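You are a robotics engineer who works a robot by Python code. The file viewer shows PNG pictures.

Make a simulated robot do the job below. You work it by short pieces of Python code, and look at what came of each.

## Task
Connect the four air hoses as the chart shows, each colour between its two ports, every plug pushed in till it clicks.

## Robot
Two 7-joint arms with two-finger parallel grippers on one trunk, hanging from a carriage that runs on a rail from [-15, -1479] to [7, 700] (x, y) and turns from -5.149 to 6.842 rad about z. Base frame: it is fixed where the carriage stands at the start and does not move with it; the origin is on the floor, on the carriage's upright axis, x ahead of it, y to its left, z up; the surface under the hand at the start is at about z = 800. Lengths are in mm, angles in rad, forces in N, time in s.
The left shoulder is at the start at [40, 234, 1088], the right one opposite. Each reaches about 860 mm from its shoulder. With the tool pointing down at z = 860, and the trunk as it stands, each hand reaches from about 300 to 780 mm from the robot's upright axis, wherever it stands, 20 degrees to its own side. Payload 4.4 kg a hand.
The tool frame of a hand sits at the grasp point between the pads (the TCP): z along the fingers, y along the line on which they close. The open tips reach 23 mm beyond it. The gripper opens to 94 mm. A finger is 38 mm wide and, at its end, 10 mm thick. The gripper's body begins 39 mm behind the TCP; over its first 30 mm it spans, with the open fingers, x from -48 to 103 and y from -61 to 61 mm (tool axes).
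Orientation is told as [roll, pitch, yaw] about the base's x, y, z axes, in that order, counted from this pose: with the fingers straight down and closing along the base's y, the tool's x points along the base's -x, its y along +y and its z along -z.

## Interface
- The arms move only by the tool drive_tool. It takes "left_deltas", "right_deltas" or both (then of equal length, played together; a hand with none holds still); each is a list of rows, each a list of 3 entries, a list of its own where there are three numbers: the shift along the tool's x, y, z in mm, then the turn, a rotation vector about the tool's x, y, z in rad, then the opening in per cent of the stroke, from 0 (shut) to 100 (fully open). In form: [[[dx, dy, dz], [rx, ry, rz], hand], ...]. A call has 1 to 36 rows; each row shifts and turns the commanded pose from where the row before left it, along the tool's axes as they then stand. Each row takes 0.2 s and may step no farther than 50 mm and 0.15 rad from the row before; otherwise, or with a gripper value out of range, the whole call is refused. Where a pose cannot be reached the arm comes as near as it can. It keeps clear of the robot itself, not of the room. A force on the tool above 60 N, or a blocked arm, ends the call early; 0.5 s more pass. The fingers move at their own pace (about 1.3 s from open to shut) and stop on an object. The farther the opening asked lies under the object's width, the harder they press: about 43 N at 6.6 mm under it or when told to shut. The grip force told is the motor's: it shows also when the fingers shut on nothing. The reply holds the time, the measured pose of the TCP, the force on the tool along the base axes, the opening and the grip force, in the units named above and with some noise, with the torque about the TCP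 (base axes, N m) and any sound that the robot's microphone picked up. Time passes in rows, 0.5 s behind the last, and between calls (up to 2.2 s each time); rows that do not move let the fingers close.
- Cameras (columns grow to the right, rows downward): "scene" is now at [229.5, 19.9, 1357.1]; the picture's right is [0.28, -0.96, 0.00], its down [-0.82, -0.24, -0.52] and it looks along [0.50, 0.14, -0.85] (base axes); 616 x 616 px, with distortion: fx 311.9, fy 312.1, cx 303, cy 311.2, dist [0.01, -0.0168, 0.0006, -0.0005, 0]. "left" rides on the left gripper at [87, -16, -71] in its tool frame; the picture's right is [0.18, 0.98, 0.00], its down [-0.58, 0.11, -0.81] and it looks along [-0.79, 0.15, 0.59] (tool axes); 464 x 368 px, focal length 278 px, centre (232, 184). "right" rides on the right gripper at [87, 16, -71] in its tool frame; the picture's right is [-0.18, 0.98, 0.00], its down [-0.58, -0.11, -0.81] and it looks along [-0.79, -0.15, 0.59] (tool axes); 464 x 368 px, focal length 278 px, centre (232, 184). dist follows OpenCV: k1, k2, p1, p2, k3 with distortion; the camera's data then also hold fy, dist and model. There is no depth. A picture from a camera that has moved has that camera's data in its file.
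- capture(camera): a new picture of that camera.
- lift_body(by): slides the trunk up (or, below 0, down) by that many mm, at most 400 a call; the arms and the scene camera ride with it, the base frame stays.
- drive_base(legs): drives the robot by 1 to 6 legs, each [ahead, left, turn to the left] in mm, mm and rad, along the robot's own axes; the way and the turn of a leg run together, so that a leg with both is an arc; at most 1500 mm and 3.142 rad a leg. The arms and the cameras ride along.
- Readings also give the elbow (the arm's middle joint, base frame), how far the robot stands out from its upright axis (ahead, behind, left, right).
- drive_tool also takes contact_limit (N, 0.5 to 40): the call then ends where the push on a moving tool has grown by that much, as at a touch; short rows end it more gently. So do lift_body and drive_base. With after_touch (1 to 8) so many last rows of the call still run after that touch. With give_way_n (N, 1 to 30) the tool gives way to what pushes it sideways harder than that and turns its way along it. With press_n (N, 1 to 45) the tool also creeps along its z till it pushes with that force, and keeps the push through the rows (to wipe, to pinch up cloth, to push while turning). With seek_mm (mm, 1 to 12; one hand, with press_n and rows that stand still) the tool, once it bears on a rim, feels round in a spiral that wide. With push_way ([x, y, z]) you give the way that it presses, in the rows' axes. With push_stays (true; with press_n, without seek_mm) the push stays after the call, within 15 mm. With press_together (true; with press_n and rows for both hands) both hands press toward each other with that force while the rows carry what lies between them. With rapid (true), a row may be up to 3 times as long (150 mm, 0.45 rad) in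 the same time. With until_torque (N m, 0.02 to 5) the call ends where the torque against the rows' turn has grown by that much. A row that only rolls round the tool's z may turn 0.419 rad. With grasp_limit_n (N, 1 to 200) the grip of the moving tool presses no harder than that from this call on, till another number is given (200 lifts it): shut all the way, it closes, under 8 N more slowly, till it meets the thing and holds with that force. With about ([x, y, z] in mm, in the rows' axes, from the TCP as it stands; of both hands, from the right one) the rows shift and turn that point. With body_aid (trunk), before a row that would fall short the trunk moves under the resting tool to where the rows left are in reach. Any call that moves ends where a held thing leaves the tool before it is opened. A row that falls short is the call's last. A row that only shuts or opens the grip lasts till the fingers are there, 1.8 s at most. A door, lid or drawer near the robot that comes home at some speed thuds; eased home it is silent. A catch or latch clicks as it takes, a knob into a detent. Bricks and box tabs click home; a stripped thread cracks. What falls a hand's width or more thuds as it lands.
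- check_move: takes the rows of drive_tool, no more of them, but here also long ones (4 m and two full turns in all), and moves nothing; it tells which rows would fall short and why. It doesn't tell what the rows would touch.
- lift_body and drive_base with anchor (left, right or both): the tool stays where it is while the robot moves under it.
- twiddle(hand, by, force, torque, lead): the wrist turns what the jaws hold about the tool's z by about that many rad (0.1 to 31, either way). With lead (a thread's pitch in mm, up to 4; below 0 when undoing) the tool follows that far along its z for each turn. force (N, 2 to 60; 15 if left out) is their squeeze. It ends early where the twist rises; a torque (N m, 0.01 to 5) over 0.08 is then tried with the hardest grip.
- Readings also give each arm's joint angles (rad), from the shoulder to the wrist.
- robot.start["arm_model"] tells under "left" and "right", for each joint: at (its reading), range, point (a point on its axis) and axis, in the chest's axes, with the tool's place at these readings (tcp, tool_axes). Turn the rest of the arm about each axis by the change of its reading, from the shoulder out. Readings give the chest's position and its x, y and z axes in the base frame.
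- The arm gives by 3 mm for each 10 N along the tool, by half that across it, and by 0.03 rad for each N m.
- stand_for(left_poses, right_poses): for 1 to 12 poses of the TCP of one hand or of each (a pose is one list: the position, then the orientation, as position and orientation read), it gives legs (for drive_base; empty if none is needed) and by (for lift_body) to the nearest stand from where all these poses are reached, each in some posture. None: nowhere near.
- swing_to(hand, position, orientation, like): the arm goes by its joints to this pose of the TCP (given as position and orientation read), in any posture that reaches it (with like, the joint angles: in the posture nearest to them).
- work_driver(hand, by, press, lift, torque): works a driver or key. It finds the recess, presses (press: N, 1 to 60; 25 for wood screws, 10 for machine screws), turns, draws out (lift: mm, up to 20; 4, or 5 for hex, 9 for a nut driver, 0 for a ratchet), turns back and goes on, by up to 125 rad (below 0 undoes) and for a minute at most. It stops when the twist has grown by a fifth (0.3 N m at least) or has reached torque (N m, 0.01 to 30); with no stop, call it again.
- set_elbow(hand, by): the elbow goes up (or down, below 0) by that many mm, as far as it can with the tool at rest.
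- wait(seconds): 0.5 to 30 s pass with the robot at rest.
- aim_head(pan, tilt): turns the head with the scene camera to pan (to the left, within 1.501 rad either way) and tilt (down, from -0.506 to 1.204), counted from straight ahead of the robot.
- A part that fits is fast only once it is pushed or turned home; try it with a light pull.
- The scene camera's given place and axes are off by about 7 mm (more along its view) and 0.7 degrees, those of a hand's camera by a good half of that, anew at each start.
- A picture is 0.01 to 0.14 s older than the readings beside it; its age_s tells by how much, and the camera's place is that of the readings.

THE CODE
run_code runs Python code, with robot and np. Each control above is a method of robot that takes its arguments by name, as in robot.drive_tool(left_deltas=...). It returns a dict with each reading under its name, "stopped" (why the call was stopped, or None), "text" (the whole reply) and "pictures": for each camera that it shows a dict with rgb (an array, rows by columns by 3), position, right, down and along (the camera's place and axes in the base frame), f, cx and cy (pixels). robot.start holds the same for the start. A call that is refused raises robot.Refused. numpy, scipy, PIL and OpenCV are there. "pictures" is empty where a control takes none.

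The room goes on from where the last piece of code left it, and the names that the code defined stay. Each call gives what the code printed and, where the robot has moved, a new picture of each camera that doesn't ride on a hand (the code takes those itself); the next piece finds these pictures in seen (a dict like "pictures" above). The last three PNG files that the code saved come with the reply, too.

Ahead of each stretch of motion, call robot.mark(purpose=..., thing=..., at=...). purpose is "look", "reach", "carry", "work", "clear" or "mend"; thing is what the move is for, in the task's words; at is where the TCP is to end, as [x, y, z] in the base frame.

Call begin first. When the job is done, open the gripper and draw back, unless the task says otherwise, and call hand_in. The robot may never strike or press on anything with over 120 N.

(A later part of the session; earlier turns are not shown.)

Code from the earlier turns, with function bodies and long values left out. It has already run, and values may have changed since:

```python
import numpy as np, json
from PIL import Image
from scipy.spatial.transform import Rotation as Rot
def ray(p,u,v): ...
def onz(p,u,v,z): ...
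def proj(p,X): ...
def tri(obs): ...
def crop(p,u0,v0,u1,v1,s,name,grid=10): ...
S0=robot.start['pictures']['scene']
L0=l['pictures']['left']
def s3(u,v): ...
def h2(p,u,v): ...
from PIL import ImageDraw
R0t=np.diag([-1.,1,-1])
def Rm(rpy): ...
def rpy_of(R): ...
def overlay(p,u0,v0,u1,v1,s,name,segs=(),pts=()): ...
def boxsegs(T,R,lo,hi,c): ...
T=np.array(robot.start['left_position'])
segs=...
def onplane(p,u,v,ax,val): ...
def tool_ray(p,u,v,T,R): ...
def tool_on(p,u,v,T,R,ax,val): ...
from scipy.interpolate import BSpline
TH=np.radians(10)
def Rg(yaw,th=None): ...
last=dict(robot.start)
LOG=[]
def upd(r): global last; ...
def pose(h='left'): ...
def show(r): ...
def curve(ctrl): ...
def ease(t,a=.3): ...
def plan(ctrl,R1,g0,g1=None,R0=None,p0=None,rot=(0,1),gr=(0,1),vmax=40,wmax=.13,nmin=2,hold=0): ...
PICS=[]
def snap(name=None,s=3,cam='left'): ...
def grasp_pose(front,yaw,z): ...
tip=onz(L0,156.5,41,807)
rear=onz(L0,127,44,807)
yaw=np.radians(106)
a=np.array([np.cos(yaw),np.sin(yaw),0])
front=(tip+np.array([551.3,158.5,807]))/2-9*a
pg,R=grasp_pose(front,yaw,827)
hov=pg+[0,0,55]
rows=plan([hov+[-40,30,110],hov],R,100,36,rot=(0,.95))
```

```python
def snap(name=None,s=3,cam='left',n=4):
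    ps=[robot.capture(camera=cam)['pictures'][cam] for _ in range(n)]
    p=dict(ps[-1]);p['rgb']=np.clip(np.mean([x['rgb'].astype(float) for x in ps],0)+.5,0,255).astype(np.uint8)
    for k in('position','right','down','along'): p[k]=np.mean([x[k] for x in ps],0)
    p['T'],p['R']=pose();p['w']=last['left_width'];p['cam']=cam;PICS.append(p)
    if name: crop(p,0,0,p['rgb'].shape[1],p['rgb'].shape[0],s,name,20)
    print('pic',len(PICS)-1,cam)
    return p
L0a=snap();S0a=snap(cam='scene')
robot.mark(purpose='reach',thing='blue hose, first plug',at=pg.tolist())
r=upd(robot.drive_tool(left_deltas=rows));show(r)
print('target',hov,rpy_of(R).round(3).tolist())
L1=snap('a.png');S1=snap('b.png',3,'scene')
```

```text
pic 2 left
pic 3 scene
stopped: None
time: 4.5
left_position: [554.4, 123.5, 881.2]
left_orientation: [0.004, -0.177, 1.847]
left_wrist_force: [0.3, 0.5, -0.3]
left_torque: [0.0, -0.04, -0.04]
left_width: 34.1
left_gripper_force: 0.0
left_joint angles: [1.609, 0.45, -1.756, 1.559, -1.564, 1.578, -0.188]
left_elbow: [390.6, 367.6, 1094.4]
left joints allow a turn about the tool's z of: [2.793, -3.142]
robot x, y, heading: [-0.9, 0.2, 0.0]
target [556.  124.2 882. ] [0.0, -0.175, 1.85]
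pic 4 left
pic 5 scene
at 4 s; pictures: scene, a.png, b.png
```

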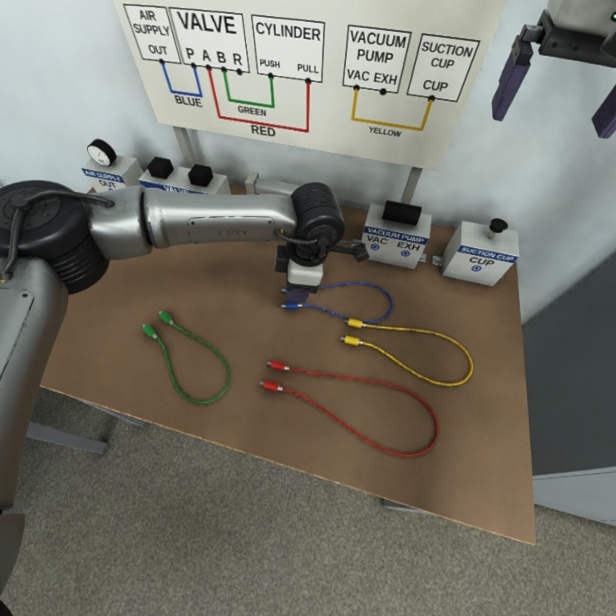

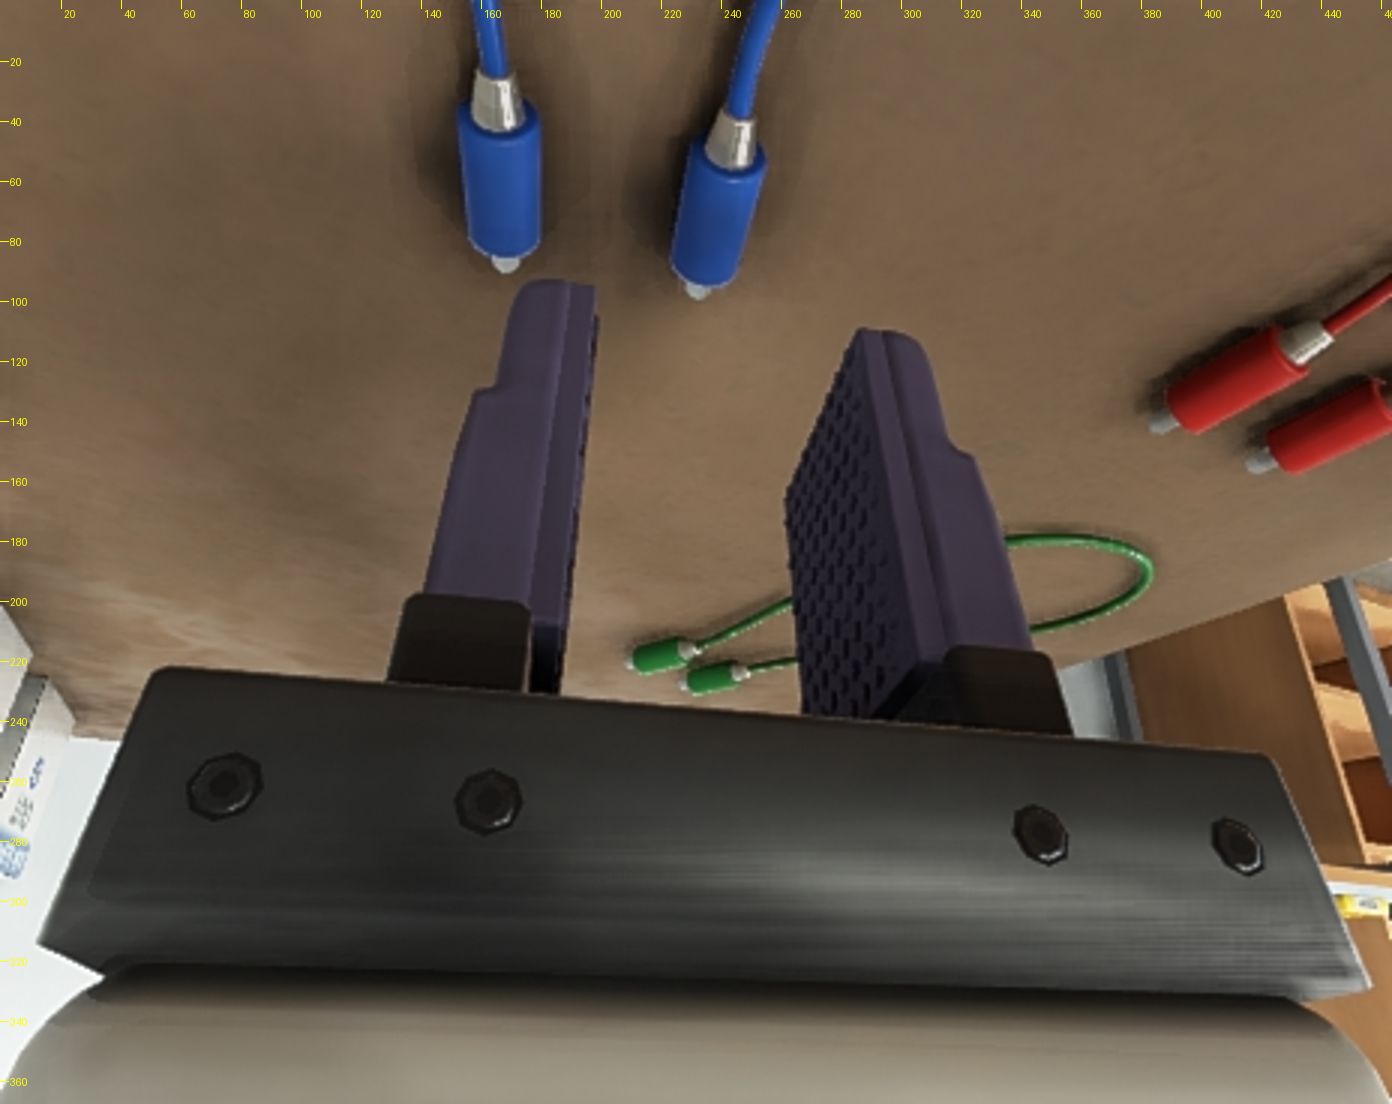

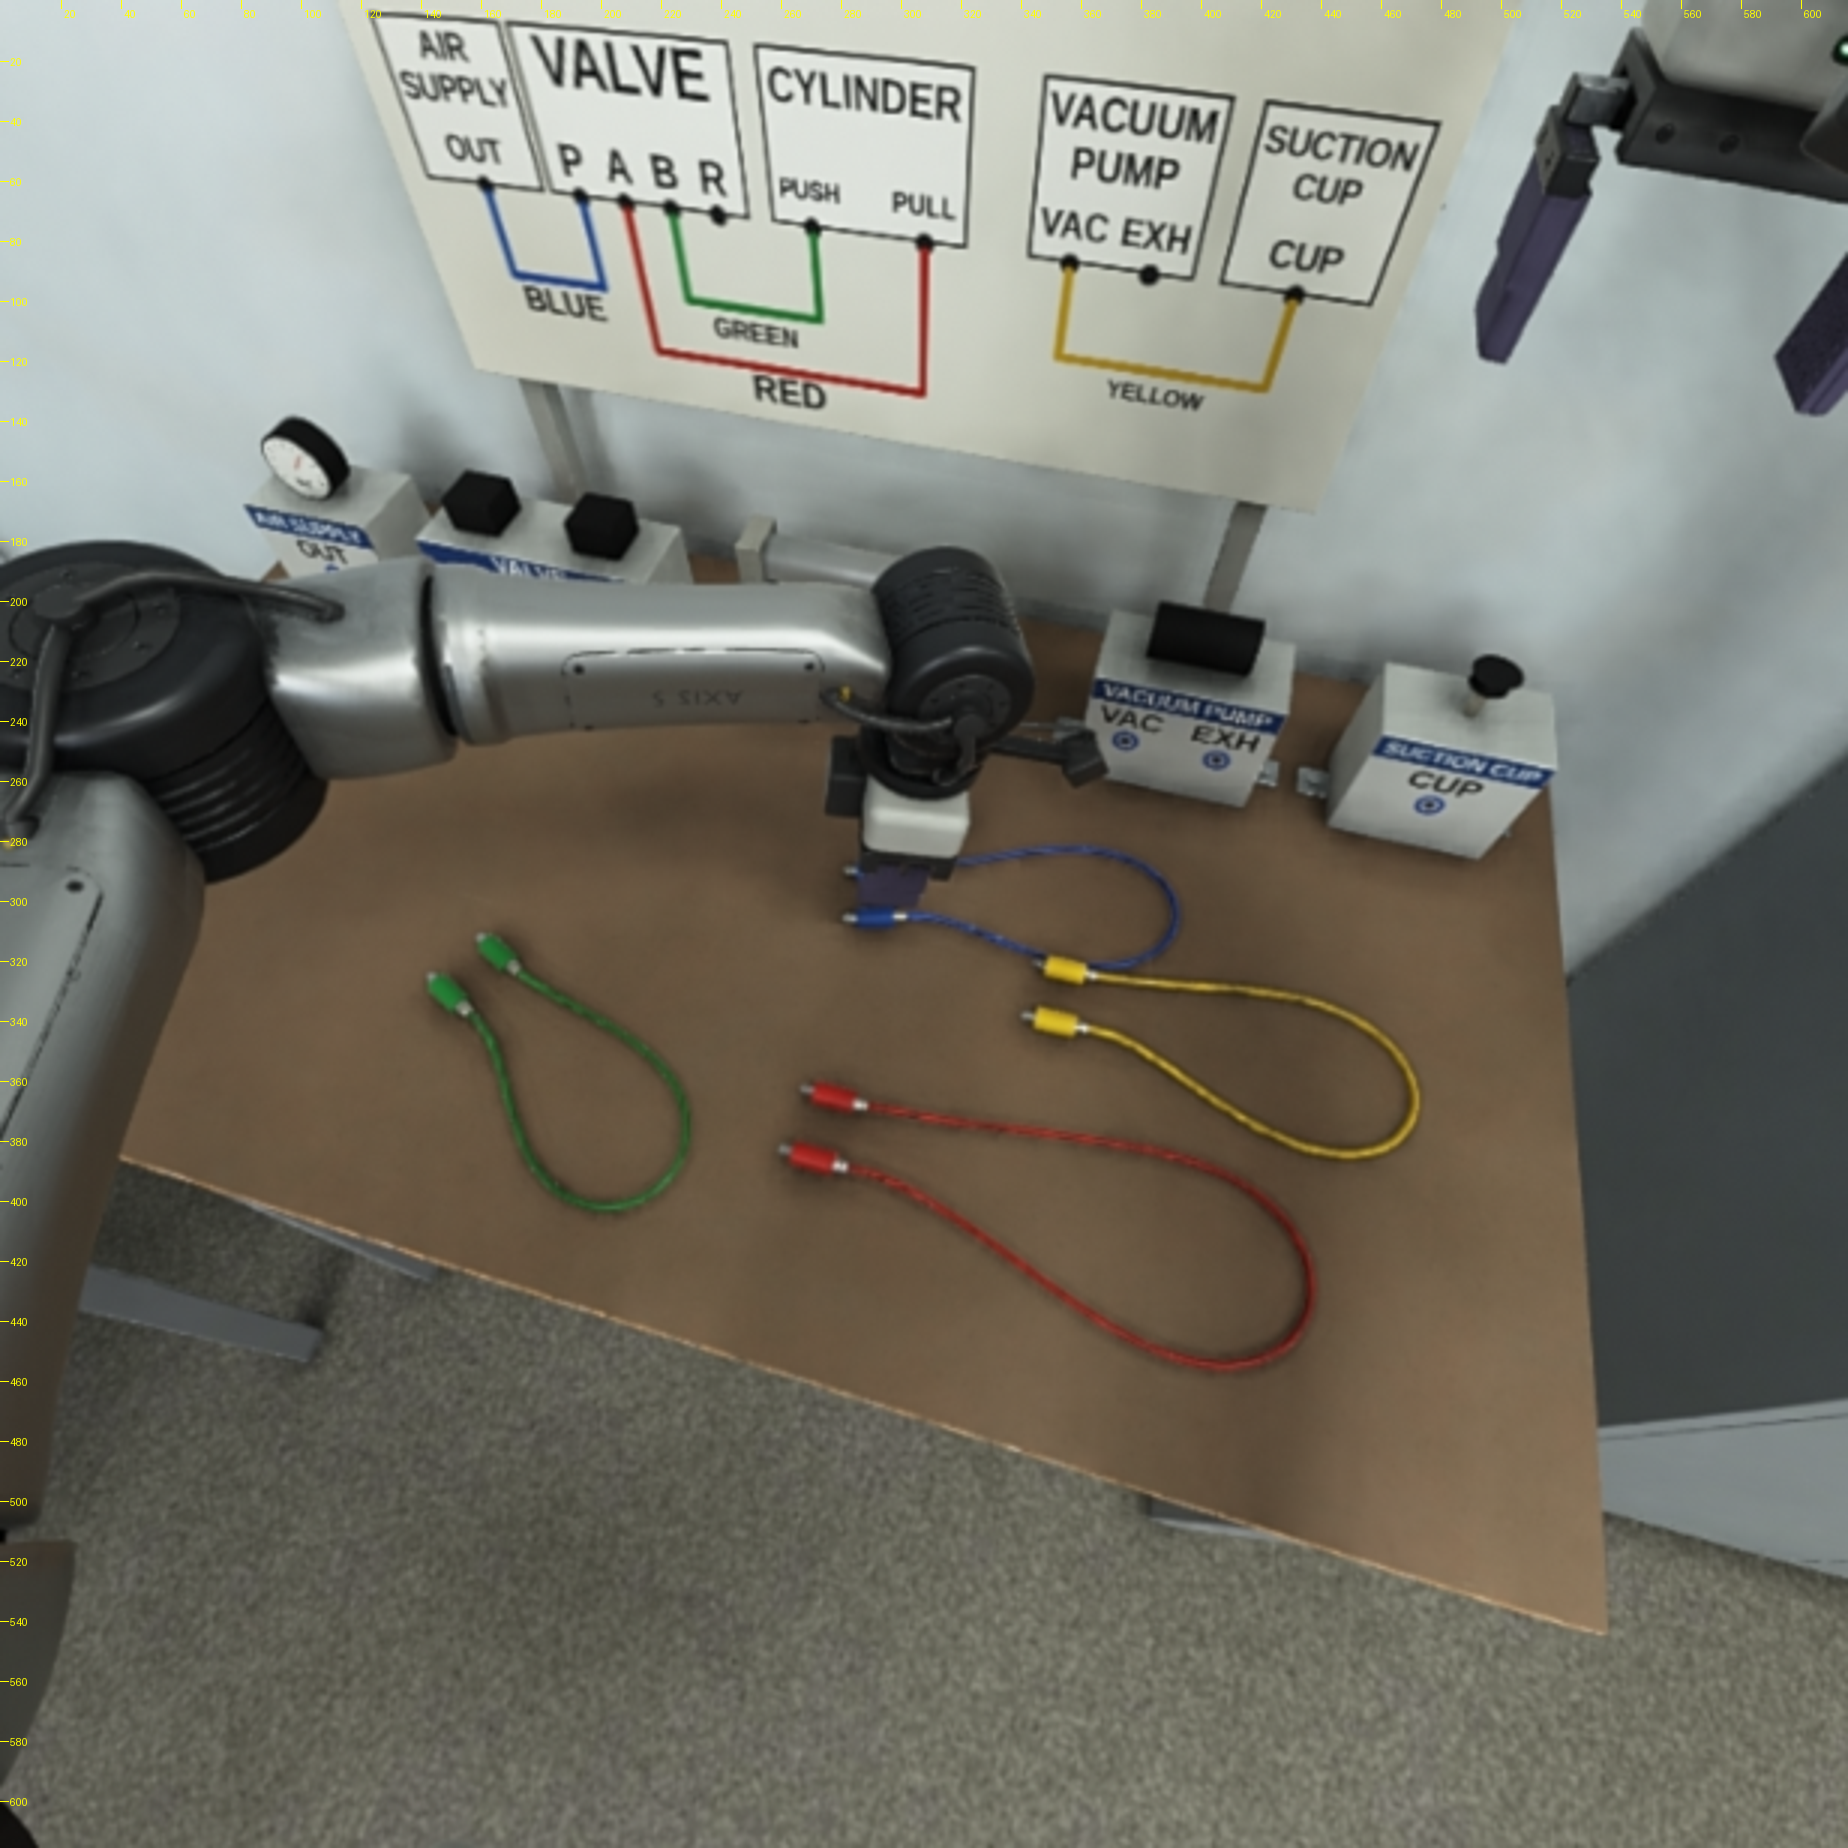

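```python
crop(L1,145,15,315,180,8,'a.png',5)
crop(L0a,80,20,180,160,9,'b.png',5)
crop(L0a,300,0,400,190,7,'c.png',5)
```

```text
at 4 s; pictures: a.png, b.png, c.png
```

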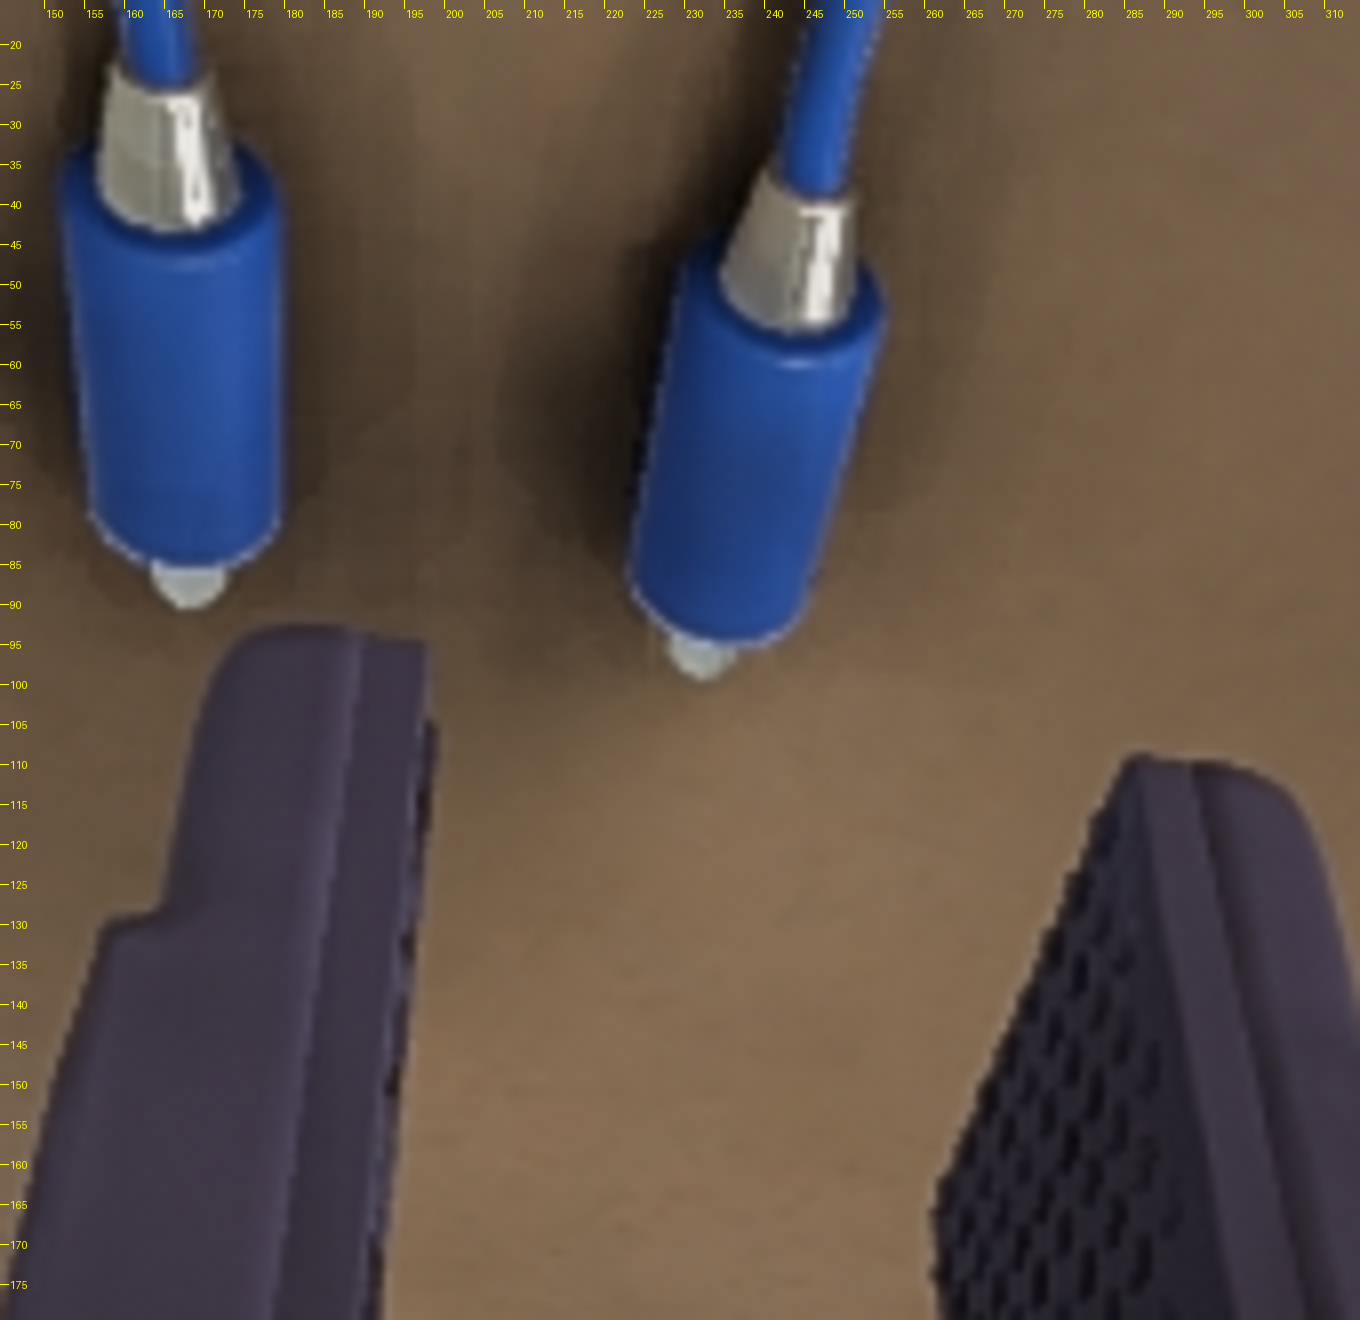

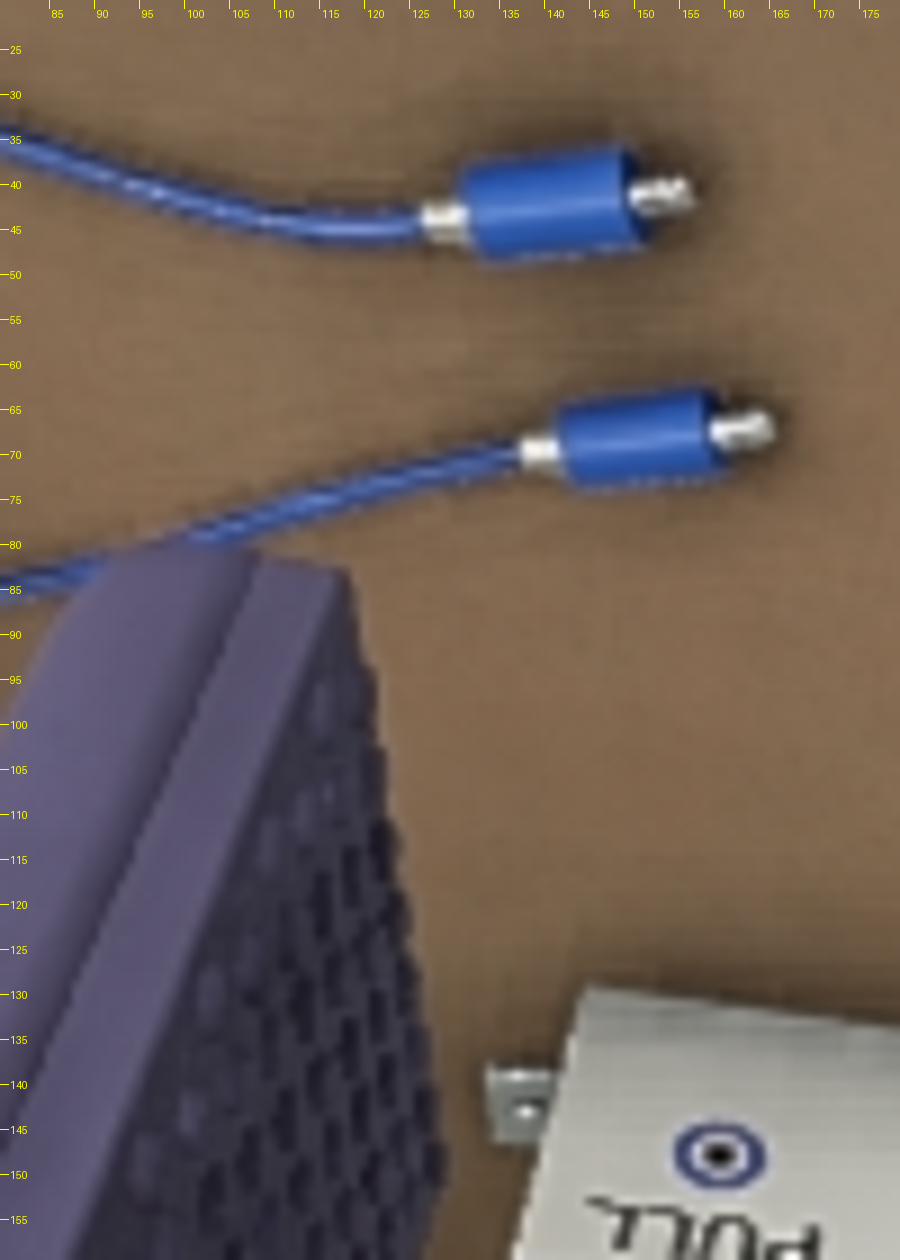

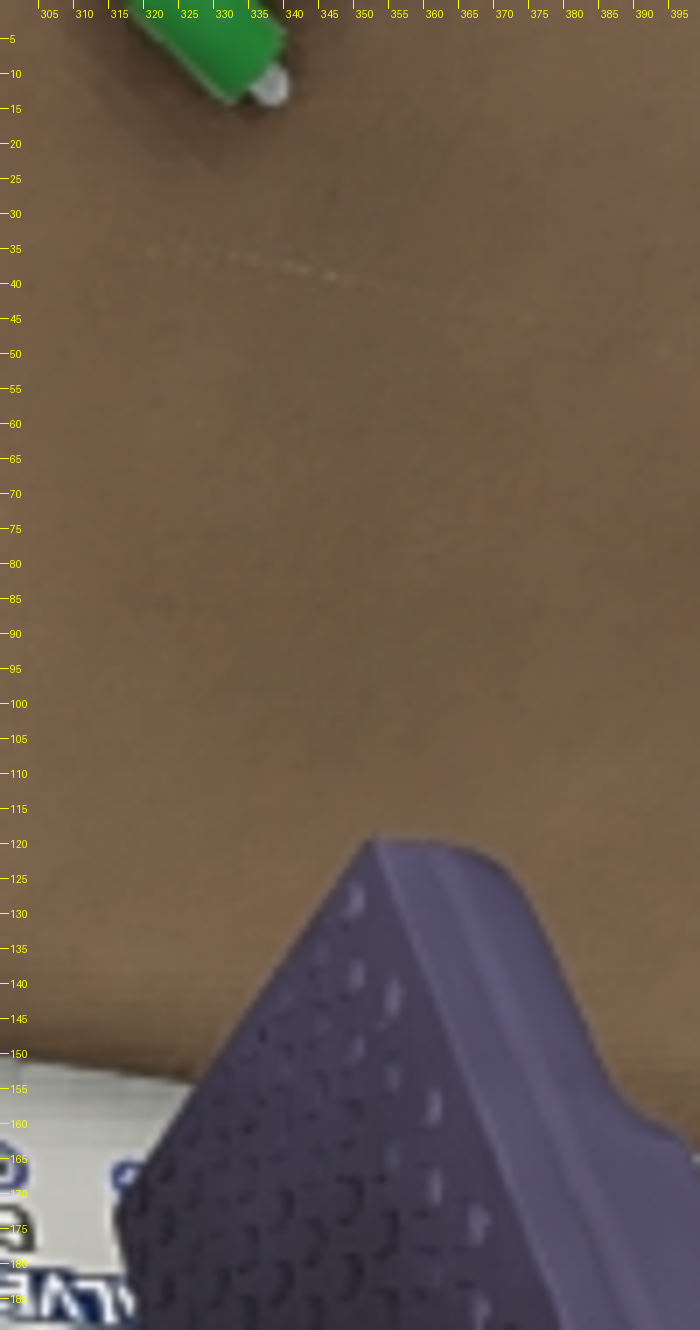

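```python
from scipy.optimize import least_squares
def camM(p): return np.c_[p['right'],p['down'],p['along']]
def ortho(M):
    U,_,V=np.linalg.svd(M);return U@V
CAL={'left':np.zeros(6),'scene':np.zeros(6)}
def cor(p,c=None,e=None):
    if c is None: c=CAL[p.get('cam','scene' if 'dist' in p else 'left')]
    if e is not None: c=c+e
    M=ortho(camM(p));q=dict(p);q['position']=p['position']+M@c[:3];M2=M@Rot.from_rotvec(c[3:]/1000).as_matrix()
    q['right'],q['down'],q['along']=M2.T;return q
# nominal hand camera in the tool frame
Ms=[];Ps=[]
for q in (PICS[2],PICS[4]):
    Ms.append(q['R'].T@camM(q));Ps.append(q['R'].T@(q['position']-q['T']))
print(np.round(Ms,3).tolist(),Ps)
Mc=ortho(np.mean(Ms,0));Pc=np.mean(Ps,0)
CT={'position':Pc,'right':Mc[:,0],'down':Mc[:,1],'along':Mc[:,2],'f':278.3,'cx':232.,'cy':184.,'cam':'left'}
FING=[(93.9,1,-1,118,83),(93.9,-1,-1,129,148),(93.9,1,1,352.5,119),(93.9,-1,1,315.7,171),(34.1,1,-1,198,94.7),(34.1,1,1,285.5,108.5),(34.1,-1,1,261,165)]
OBS=[]
def add(i,**k):
    for n,v in k.items(): OBS.append((i,n,v[0],v[1],v[2] if len(v)>2 else .5))
add(4,b2r=(242.3,49.5,1),b2f=(233.5,87,1),b2t=(232.3,95.7,1),b1r=(165.7,36.5,1),b1f=(167.5,77.5,1),b1t=(168,86.3,1),g1t=(209.5,220.5,1),r1t=(385,141,1),r2t=(417.5,154,1))
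add(2,b2r=(131.7,43.3),b2f=(149.8,41.4),b2t=(155.3,41),b1r=(141.8,69.2),b1f=(158.7,67.6),b1t=(164.3,67.2),g1t=(338.3,11.7),PULL=(159.4,147.8,.3),PUSH=(213.3,155,.3),R=(278.2,163.4,.3),EXH=(20,129.7),cbr=(144.5,129.3),cbl=(231.5,141),vbr=(262.7,145.5))
add(3,b1t=(281.8,289.8),b2t=(281.6,305.6),b1f=(285,289.7),b1r=(297.3,289.3),b2f=(285,305.6),b2r=(297.5,305.2),g1t=(159.7,312),r1t=(267.3,362.7),r2t=(260,382.7),PULL=(301.3,231.3,.3),PUSH=(259.7,222.3,.3),R=(208.3,212,.4),EXH=(404.9,253.2,.3),cbr=(316,247.5),cbl=(249,233),vbr=(223.3,227.5))
PT={};EPS={};TZ=[800.,3.]
PORTN=['OUT','P','A','B','R','PUSH','PULL','VAC','EXH','CUP']
def BA(extra=None,verbose=True):
    global PT,EPS,ZT,FP
    names=sorted({o[1] for o in OBS if sum(1 for q in OBS if q[1]==o[1])>1 or o[1] in PORTN});ob=[o for o in OBS if o[1] in names]
    ids=sorted({o[0] for o in ob})
    X0=[]
    for n in names:
        if n in PT: X0.append(PT[n]);continue
        oo=[(cor(PICS[o[0]]),o[2],o[3]) for o in ob if o[1]==n]
        X0.append(tri(oo)[0] if len(oo)>1 else onz(*oo[0],855))
    x0=np.r_[CAL['left'],CAL['scene'],0.5,19,23,800,855,np.zeros(6*len(ids)),np.ravel(X0)]
    def un(x): return x[:6],x[6:12],x[12:17],dict(zip(ids,x[17:17+6*len(ids)].reshape(-1,6))),dict(zip(names,x[17+6*len(ids):].reshape(-1,3)))
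    def f(x):
        cl,cs,k,E,X=un(x);C={i:cor(PICS[i],cl if PICS[i]['cam']=='left' else cs,E[i]) for i in ids};res=[]
        for i,n,u,v,s in ob: res+=list((proj(C[i],X[n])-[u,v])/s)
        ct=cor(CT,cl)
        for w,sx,sy,u,v in FING: res+=list((proj(ct,[sx*k[1],sy*(w/2+k[0]),k[2]])-[u,v])/1.)
        res+=list(cl/[2.5,2.5,4,6,6,6])+list(cs/[5,5,9,10,10,10])+[(k[0]-.5)/.7,(k[1]-19)/.4,(k[2]-23)/.4,(k[3]-TZ[0])/TZ[1],(k[4]-855)/20]
        for i in ids: res+=list(E[i]/[.35,.35,.35,1.5,1.5,1.5])
        for n in names:
            if n in PORTN: res.append((X[n][2]-k[4])/.3)
            elif n[1:]in('br','bl'): res.append((X[n][2]-k[3])/.3)
            elif n[0] in 'bgry' and n[1] in '12': res.append((X[n][2]-k[3]-7)/.6)
        if extra: res+=extra(X,k)
        return np.array(res)
    s=least_squares(f,x0,loss='soft_l1',f_scale=2)
    cl,cs,k,EPS,PT=un(s.x);CAL['left']=cl;CAL['scene']=cs;ZT=k[3];FP=k
    sd=np.sqrt(np.diag(np.linalg.inv(s.jac.T@s.jac)));sl,ss,sk,_,SX=un(sd)
    if verbose:
        print('cost',s.cost,len(s.fun),'left',cl,sl,'scene',cs,ss,'k',k,sk)
        for n in names: print(n,PT[n],SX[n])
        for j,o in enumerate(ob):
            e=s.fun[2*j:2*j+2]
            if np.abs(e).max()>2: print('resid',o,e*o[4])
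        print('fing',s.fun[2*len(ob):2*len(ob)+2*len(FING)])
BA()
for b in('b1','b2'):
    d=PT[b+'t']-PT[b+'r'];print(b,np.degrees(np.arctan2(d[1],d[0])),np.linalg.norm(PT[b+'f']-PT[b+'r']),np.linalg.norm(PT[b+'f']-PT[b+'t']))
```

```text
[[[0.184, -0.582, -0.792], [0.983, 0.108, 0.149], [-0.001, -0.806, 0.592]], [[0.184, -0.583, -0.792], [0.983, 0.11, 0.148], [0.001, -0.805, 0.593]]] [array([ 88.2, -15.6, -70.8]), array([ 85.7, -17.8, -72.4])]
cost 8.072613040697783 143 left [-1.2 -1.9  0.9 -4.5  5.5  1.5] [0.4 0.5 1.1 3.  3.1 2.8] scene [ 0.4  4.4 -2.1 -5.9 -1.4  5.3] [3.  3.3 2.9 5.  4.8 4.1] k [  0.9  18.4  22.9 800.1 845. ] [0.3 0.3 0.4 1.1 2.3]
EXH [718.6 -67.6 845. ] [2.4 1.9 2.3]
PULL [721.1 164.7 845. ] [2.2 1.2 2.3]
PUSH [722.8 264.9 845. ] [2.4 1.3 2.3]
R [723.5 394.1 845. ] [2.6 1.9 2.3]
b1f [582.8 161.3 807.2] [0.7 1.  1.2]
b1r [590.5 135.8 807.1] [0.7 0.9 1.2]
b1t [580.8 168.8 806.9] [0.7 1.  1.2]
b2f [544.7 149.7 807.1] [0.7 0.9 1.1]
b2r [552.4 124.4 807. ] [0.7 0.9 1.1]
b2t [542.5 156.9 807.1] [0.7 0.9 1.1]
cbl [724.5 300.1 800.1] [1.7 1.5 1.1]
cbr [723.5 129.9 800.1] [1.5 1.4 1.1]
g1t [460.1 392.3 807.1] [1.1 1.3 1.2]
r1t [415.8 144.  807.1] [1.2 1.  1.1]
r2t [376. 144. 807.] [1.3 1.1 1.1]
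vbr [725.2 366.6 800.1] [1.9 1.6 1.1]
fing [ 0.2 -0.8 -0.3  0.7 -0.5 -0.2 -0.2  0.5  0.  -0.  -0.  -0.1  0.3 -0.1]
b1 106.4012061752968 26.684429493494505 7.784877172972335
b2 107.03443995864181 26.429344577781617 7.542324084758649
at 4 s; pictures: none, as the robot has not moved
```

```python
for i in range(6):
    c=robot.capture(camera='left');q=c['pictures']['left']
    Rr=ortho(camM(q))@Mc.T
    print(q['position'],(q['position']-Rr@np.array([87,-16,-71])),np.round(rpy_of(Rr),4).tolist())
print(c['text'],c['taken'])
c=robot.check_move(left_deltas=[[[0,0,0],[0,0,0],36]]);print(c.keys(),c['text'])
```

```text
[598.3  35.  937.3] [556.  125.  882.7] [0.0027, -0.1764, 1.847]
[598.3  35.  937.3] [556.  125.  882.7] [0.0027, -0.1764, 1.847]
[598.3  35.  937.3] [556.  125.  882.7] [0.0027, -0.1764, 1.847]
[598.3  35.  937.3] [556.  125.  882.7] [0.0027, -0.1764, 1.847]
[598.3  35.  937.3] [556.  125.  882.7] [0.0027, -0.1764, 1.847]
[598.3  35.  937.3] [556.  125.  882.7] [0.0027, -0.1764, 1.847]
taken 
dict_keys(['stopped', 'text', 'every row is in reach', 'pictures']) every row is in reach
at 4 s; pictures: scene
```

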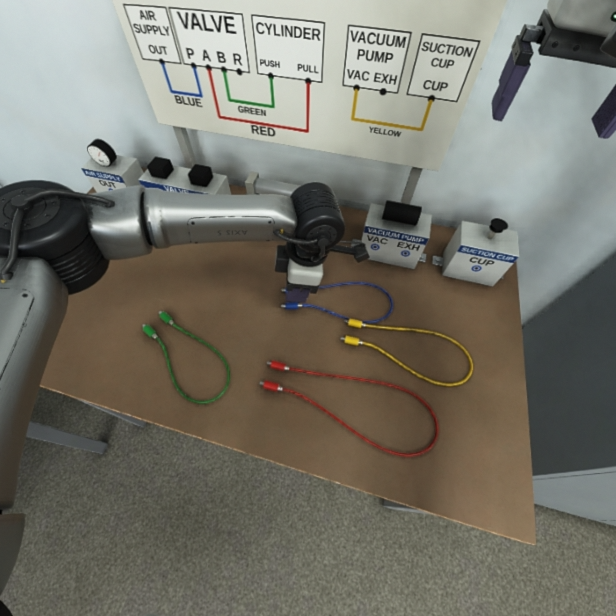

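```python
def tp(q):
    Rr=ortho(camM(q))@Mc.T
    return q['position']-Rr@Pc,Rr
def cpose(): return tp(robot.capture(camera='left')['pictures']['left'])
pose=lambda h='left':cpose()
S1c=cor(S1);T1,R1=tp(L1)
segs=boxsegs(T1,R1,(-48,-20,-100),(-28,20,-65),(255,0,0))+boxsegs(T1,R1,(-26,-48,-55),(26,48,-39),(0,255,0))
overlay(S1c,265,225,345,310,12,'a.png',segs)
crop(S1,70,130,240,200,9,'b.png',5)
for n,u,v in[('top L',82,168.5),('top R',123,175.5),('top back R',137.5,158)]:
    print(n,onplane(S1c,u,v,0,724),onz(S1c,u,v,900))
for x in(734,740,746,752): print(x,onplane(S1c,98.5,153.5,0,x))
print('OUT',onplane(S1c,110.5,191.5,0,724))
for n,a,b in [('cyl top R',(134.5,168),(316.5,213)),('cyl top L',(231,179.5),(242.3,199.5)),
              ('blockR front bottom out',(137,175.5),(316,208.7)),('blockR front top out',(135.5,191.5),(317,195)),('blockR back top',(136,203),(320.5,184.5)),
              ('valve top R',(267,184),(214,193.5)),('valve topback R',(256.5,204),(226,176)),('knob front bot R',(277,192),(206,186.5))]:
    print(n,tri([(cor(L0a),*a),(cor(S0a),*b)]),onz(cor(L0a),*a,900),onplane(cor(L0a),*a,0,724),onplane(cor(L0a),*a,0,737))
```

```text
top L [724.  702.4 901. ] [725.1 703.9 900. ]
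top R [724.  590.6 902.9] [727.2 594.3 900. ]
top back R [724.  525.  957.2] [795.7 597.8 900. ]
734 [734.  637.  943.1]
740 [740.  644.2 938.2]
746 [746.  651.5 933.3]
752 [752.  658.8 928.5]
OUT [724.  658.6 845.2]
cyl top R (array([722.4, 131.3, 900.5]), [3.2, 3.2]) [718.  131.1 900. ] [724.  129.7 895.4] [737.  126.6 885.4]
cyl top L (array([727.1, 299.8, 896.5]), [1.3, 1.3]) [720.5 298.2 900. ] [724.  298.9 897.3] [737.  301.4 887.4]
blockR front bottom out (array([732.6, 135.2, 905.5]), [0.8, 0.8]) [738.7 133.5 900. ] [724.  136.8 910.8] [737.  133.9 901.3]
blockR front top out (array([743.4, 136.7, 931.4]), [0.7, 0.7]) [790.5 126.6 900. ] [724.  140.5 943.2] [737.  137.8 934.7]
blockR back top (array([770.1, 136.4, 937.5]), [0.2, 0.2]) [832.7 123.9 900. ] [724.  145.4 964.7] [737.  142.8 957. ]
valve top R (array([731.8, 369.6, 893.9]), [1.1, 1.1]) [722.1 365.9 900. ] [724.  366.6 898.6] [737.  371.3 888.7]
valve topback R (array([787.4, 362.9, 902.9]), [0.6, 0.6]) [792.9 364.7 900. ] [724.  343.9 944.5] [737.  347.8 936.1]
knob front bot R (array([740.8, 391.1, 902.3]), [0.1, 0.1]) [743.8 392.3 900. ] [724.  384.2 914.3] [737.  389.5 904.9]
at 4 s; pictures: a.png, b.png
```

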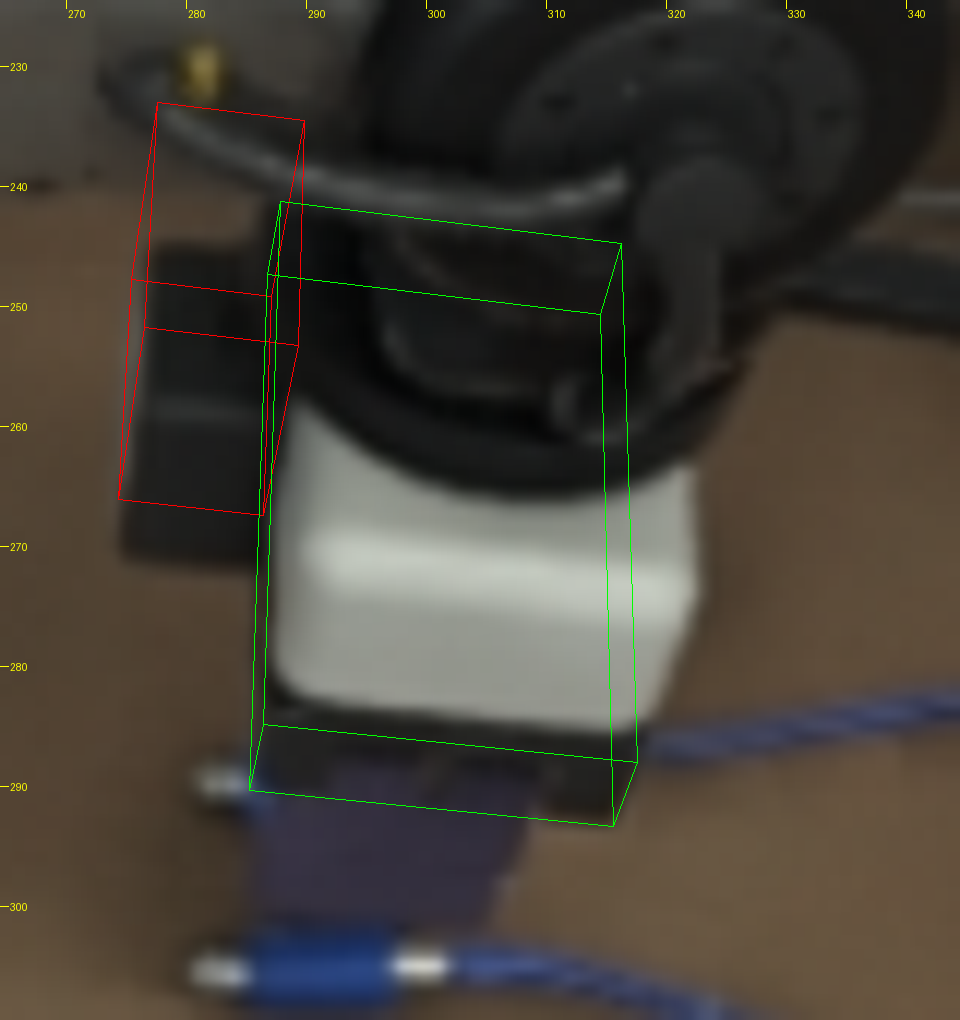

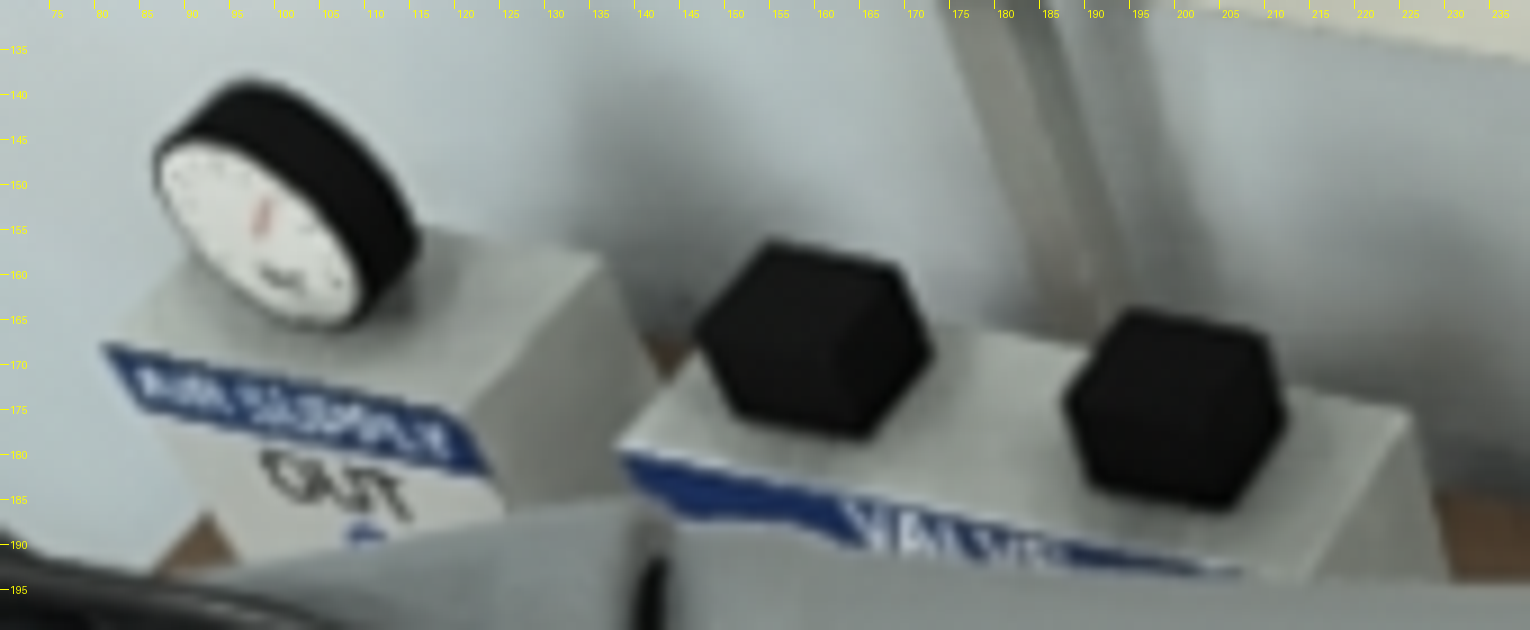

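```python
yaw=np.radians(106.8)
pg,R=grasp_pose(PT['b2f'],yaw,827.4)
rows=plan([pg+[0,0,22],pg],R,36,32,rot=(0,.6),vmax=16)
print(pg,len(rows))
r=upd(robot.drive_tool(left_deltas=rows));show(r)
print(cpose()[0],rpy_of(cpose()[1]).round(3).tolist())
L2=snap('a.png')
```

```text
[552.2 125.1 827.4] 5
stopped: None
time: 5.9
left_position: [553.2, 124.9, 827.0]
left_orientation: [-0.005, -0.174, 1.865]
left_wrist_force: [-0.2, 0.6, -0.4]
left_torque: [-0.03, -0.02, 0.02]
left_width: 30.3
left_gripper_force: 0.0
left_joint angles: [1.527, 0.44, -1.791, 1.538, -1.637, 1.501, -0.164]
left_elbow: [388.1, 366.5, 1065.6]
left joints allow a turn about the tool's z of: [2.793, -3.142]
robot x, y, heading: [-0.9, 0.2, 0.0]
[552.4 125.3 827.5] [-0.003, -0.176, 1.866]
pic 6 left
at 6 s; pictures: scene, a.png
```

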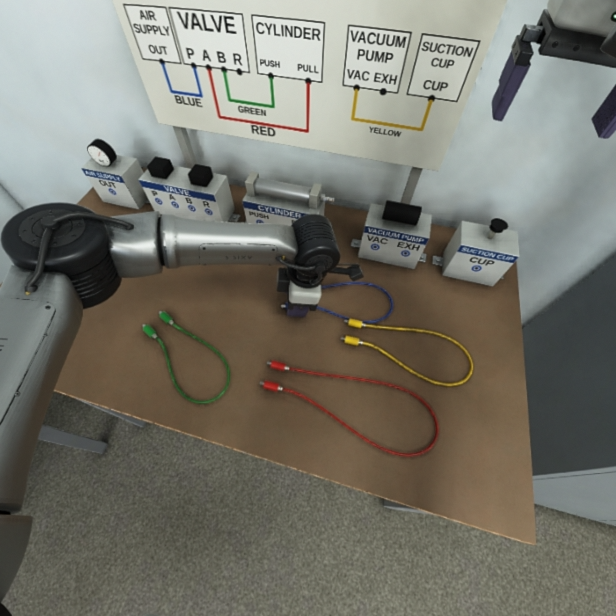

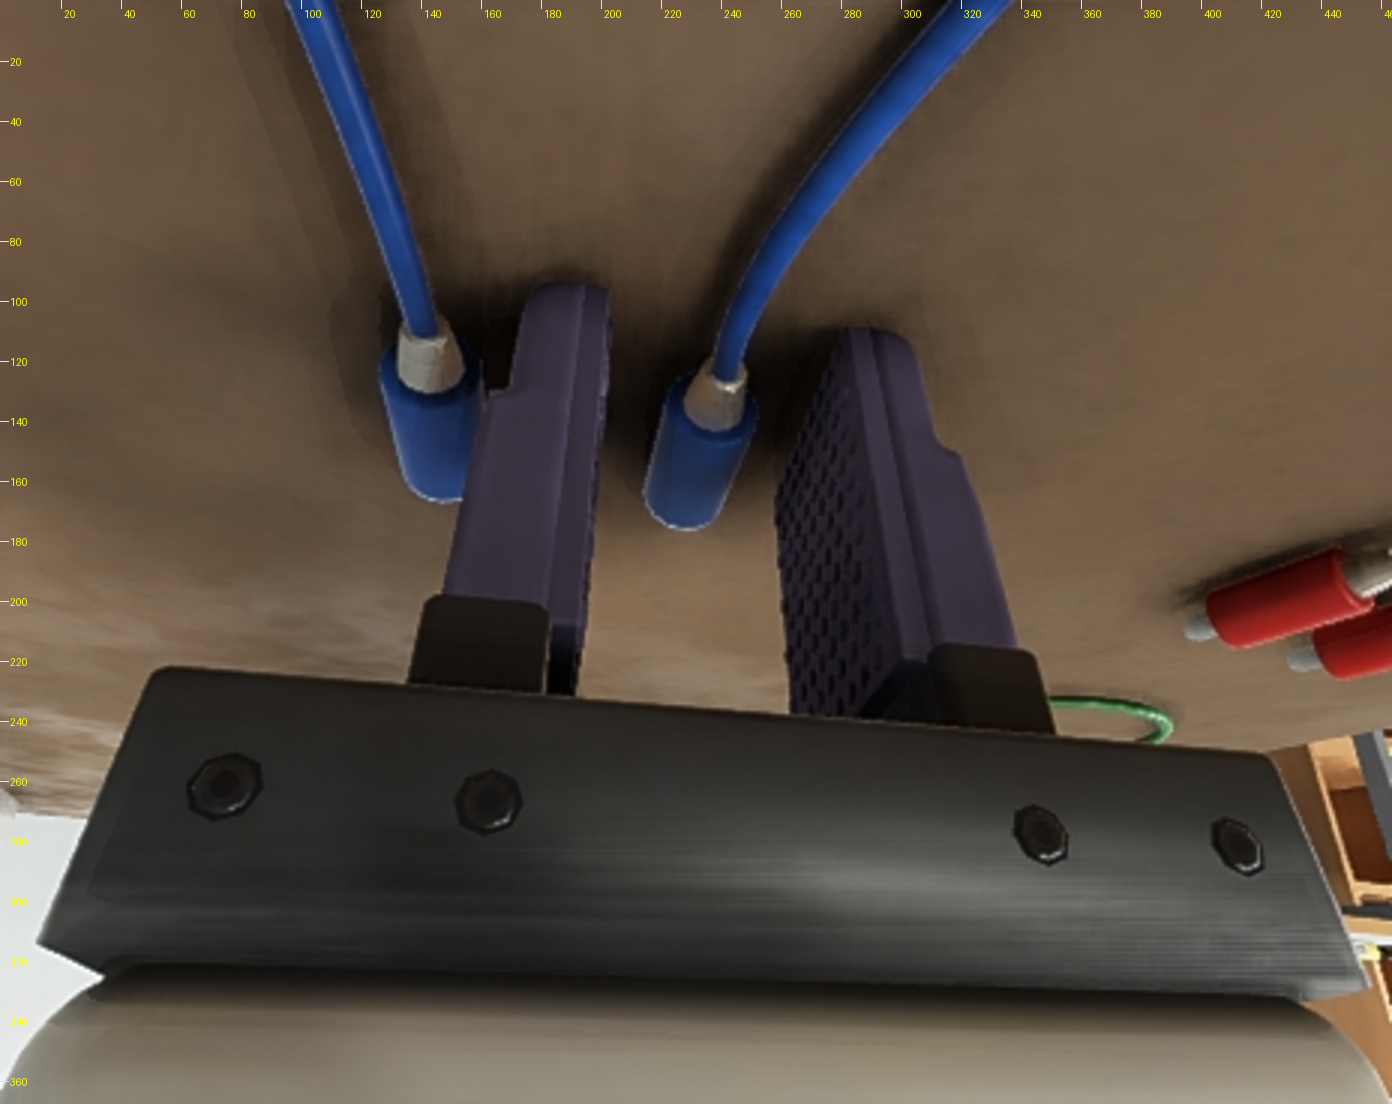

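```python
from scipy.spatial import ConvexHull
def colmap(rgb,c):
    a=rgb.astype(float)+4;r,g,b=a[...,0],a[...,1],a[...,2];s=r+g+b
    if c=='b': return (b-r)/s-.13
    if c=='g': return (g-np.maximum(r,b))/s-.08
    if c=='r': return (r-np.maximum(g,b))/s-.25
    if c=='y': return (g-b)/s-.22
def contour_pts(p,c):
    m=colmap(p['rgb'],c);pts=[]
    i,j=np.nonzero(m[:,:-1]*m[:,1:]<0);pts+=list(np.c_[j+m[i,j]/(m[i,j]-m[i,j+1]),i])
    i,j=np.nonzero(m[:-1]*m[1:]<0);pts+=list(np.c_[j,i+m[i,j]/(m[i,j]-m[i+1,j])])
    return np.array(pts)
def projN(p,X):
    X=np.asarray(X,float)-p['position'];z=X@p['along'];x=X@p['right']/z;y=X@p['down']/z
    if p.get('dist') is not None:
        k1,k2,p1,p2,k3=p['dist'];r2=x*x+y*y;s=1+k1*r2+k2*r2*r2
        x,y=x*s+2*p1*x*y+p2*(r2+2*x*x),y*s+p1*(r2+2*y*y)+2*p2*x*y
    return np.c_[p['f']*x+p['cx'],p.get('fy',p['f'])*y+p['cy']]
def axis(yaw,pit): return np.array([np.cos(yaw)*np.cos(pit),np.sin(yaw)*np.cos(pit),np.sin(pit)])
def ring(c,a,r,n=48):
    u=np.cross(a,[0,0,1.]);u/=np.linalg.norm(u);v=np.cross(u,a);t=np.linspace(0,2*np.pi,n,endpoint=False)
    return c+r*(np.outer(np.cos(t),u)+np.outer(np.sin(t),v))
def hull(p,F,a,r,L,ch=.8):
    P=projN(p,np.r_[ring(F,a,r-ch),ring(F-ch*a,a,r),ring(F-(L-ch)*a,a,r),ring(F-L*a,a,r-ch)]);h=ConvexHull(P);return P[h.vertices],h.equations
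def sdist(eq,Q): return (Q@eq[:,:2].T+eq[:,2]).max(1)
def select(pc,Q,F,a,r,L,tol):
    H,eq=hull(pc,F,a,r,L);d=sdist(eq,Q);k=np.abs(d)<tol
    e2=ConvexHull(projN(pc,np.r_[ring(F-L*a,a,4.6),ring(F-(L+9)*a,a,3.4),ring(F-(L+16)*a,a,3)])).equations
    return Q[k&(sdist(e2,Q)>1.2)]
def drawplug(pc,F,a,r,L,name,Q=None,s=8,m=45,extra=()):
    c=proj(pc,F-L/2*a).astype(int);u0,v0=c-m
    im=crop(pc,u0,v0,u0+2*m,v0+2*m,s,None,10);d=ImageDraw.Draw(im);g=lambda P:[tuple(x) for x in (np.r_[P,P[:1]]-[u0,v0]+.5)*s]
    d.line(g(hull(pc,F,a,r,L)[0]),fill=(255,0,255));d.line(g(projN(pc,ring(F-L*a,a,4.2))),fill=(0,255,255));d.line(g(projN(pc,ring(F+8*a,a,2.5))),fill=(0,255,0))
    for X,rr in extra: d.line(g(projN(pc,ring(X,np.array([1.,0,0]),rr))),fill=(255,128,0))
    if Q is not None:
        for x,y in (Q-[u0,v0]+.5)*s: d.point((x,y),fill=(255,255,0))
    if name: im.save(name)
    return im
def sheet(ims,name):
    W=sum(i.width for i in ims);o=Image.new('RGB',(W,max(i.height for i in ims)));x=0
    for i in ims: o.paste(i,(x,0));x+=i.width
    o.save(name)
views=[cor(PICS[i]) for i in(2,4,6)];Qs=[contour_pts(v,'b') for v in views]
x=np.r_[PT['b2f'],yaw,7,26.5]
for tol in(4,2.5,1.5):
    sel=[select(v,Q,x[:3],axis(x[3],0),x[4],x[5],tol) for v,Q in zip(views,Qs)]
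    x=least_squares(lambda x:np.concatenate([sdist(hull(v,x[:3],axis(x[3],0),x[4],x[5])[1],Q) for v,Q in zip(views,sel)]),x,loss='soft_l1',f_scale=.5,x_scale=[1,1,1,.05,1,1]).x
print(x.round(2).tolist(),np.degrees(x[3]))
T,R=cpose();print('front in tool',R.T@(x[:3]-T))
sheet([drawplug(v,x[:3],axis(x[3],0),x[4],x[5],None,Q,6) for v,Q in zip(views,sel)],'a.png')
S2=snap(cam='scene');crop(S2,70,130,340,240,6,'b.png')
```

```text
[544.8, 149.49, 807.9, 1.85, 6.72, 26.22] 106.05818381470428
front in tool [-21.5   0.3  23.7]
pic 7 scene
at 6 s; pictures: a.png, b.png
```

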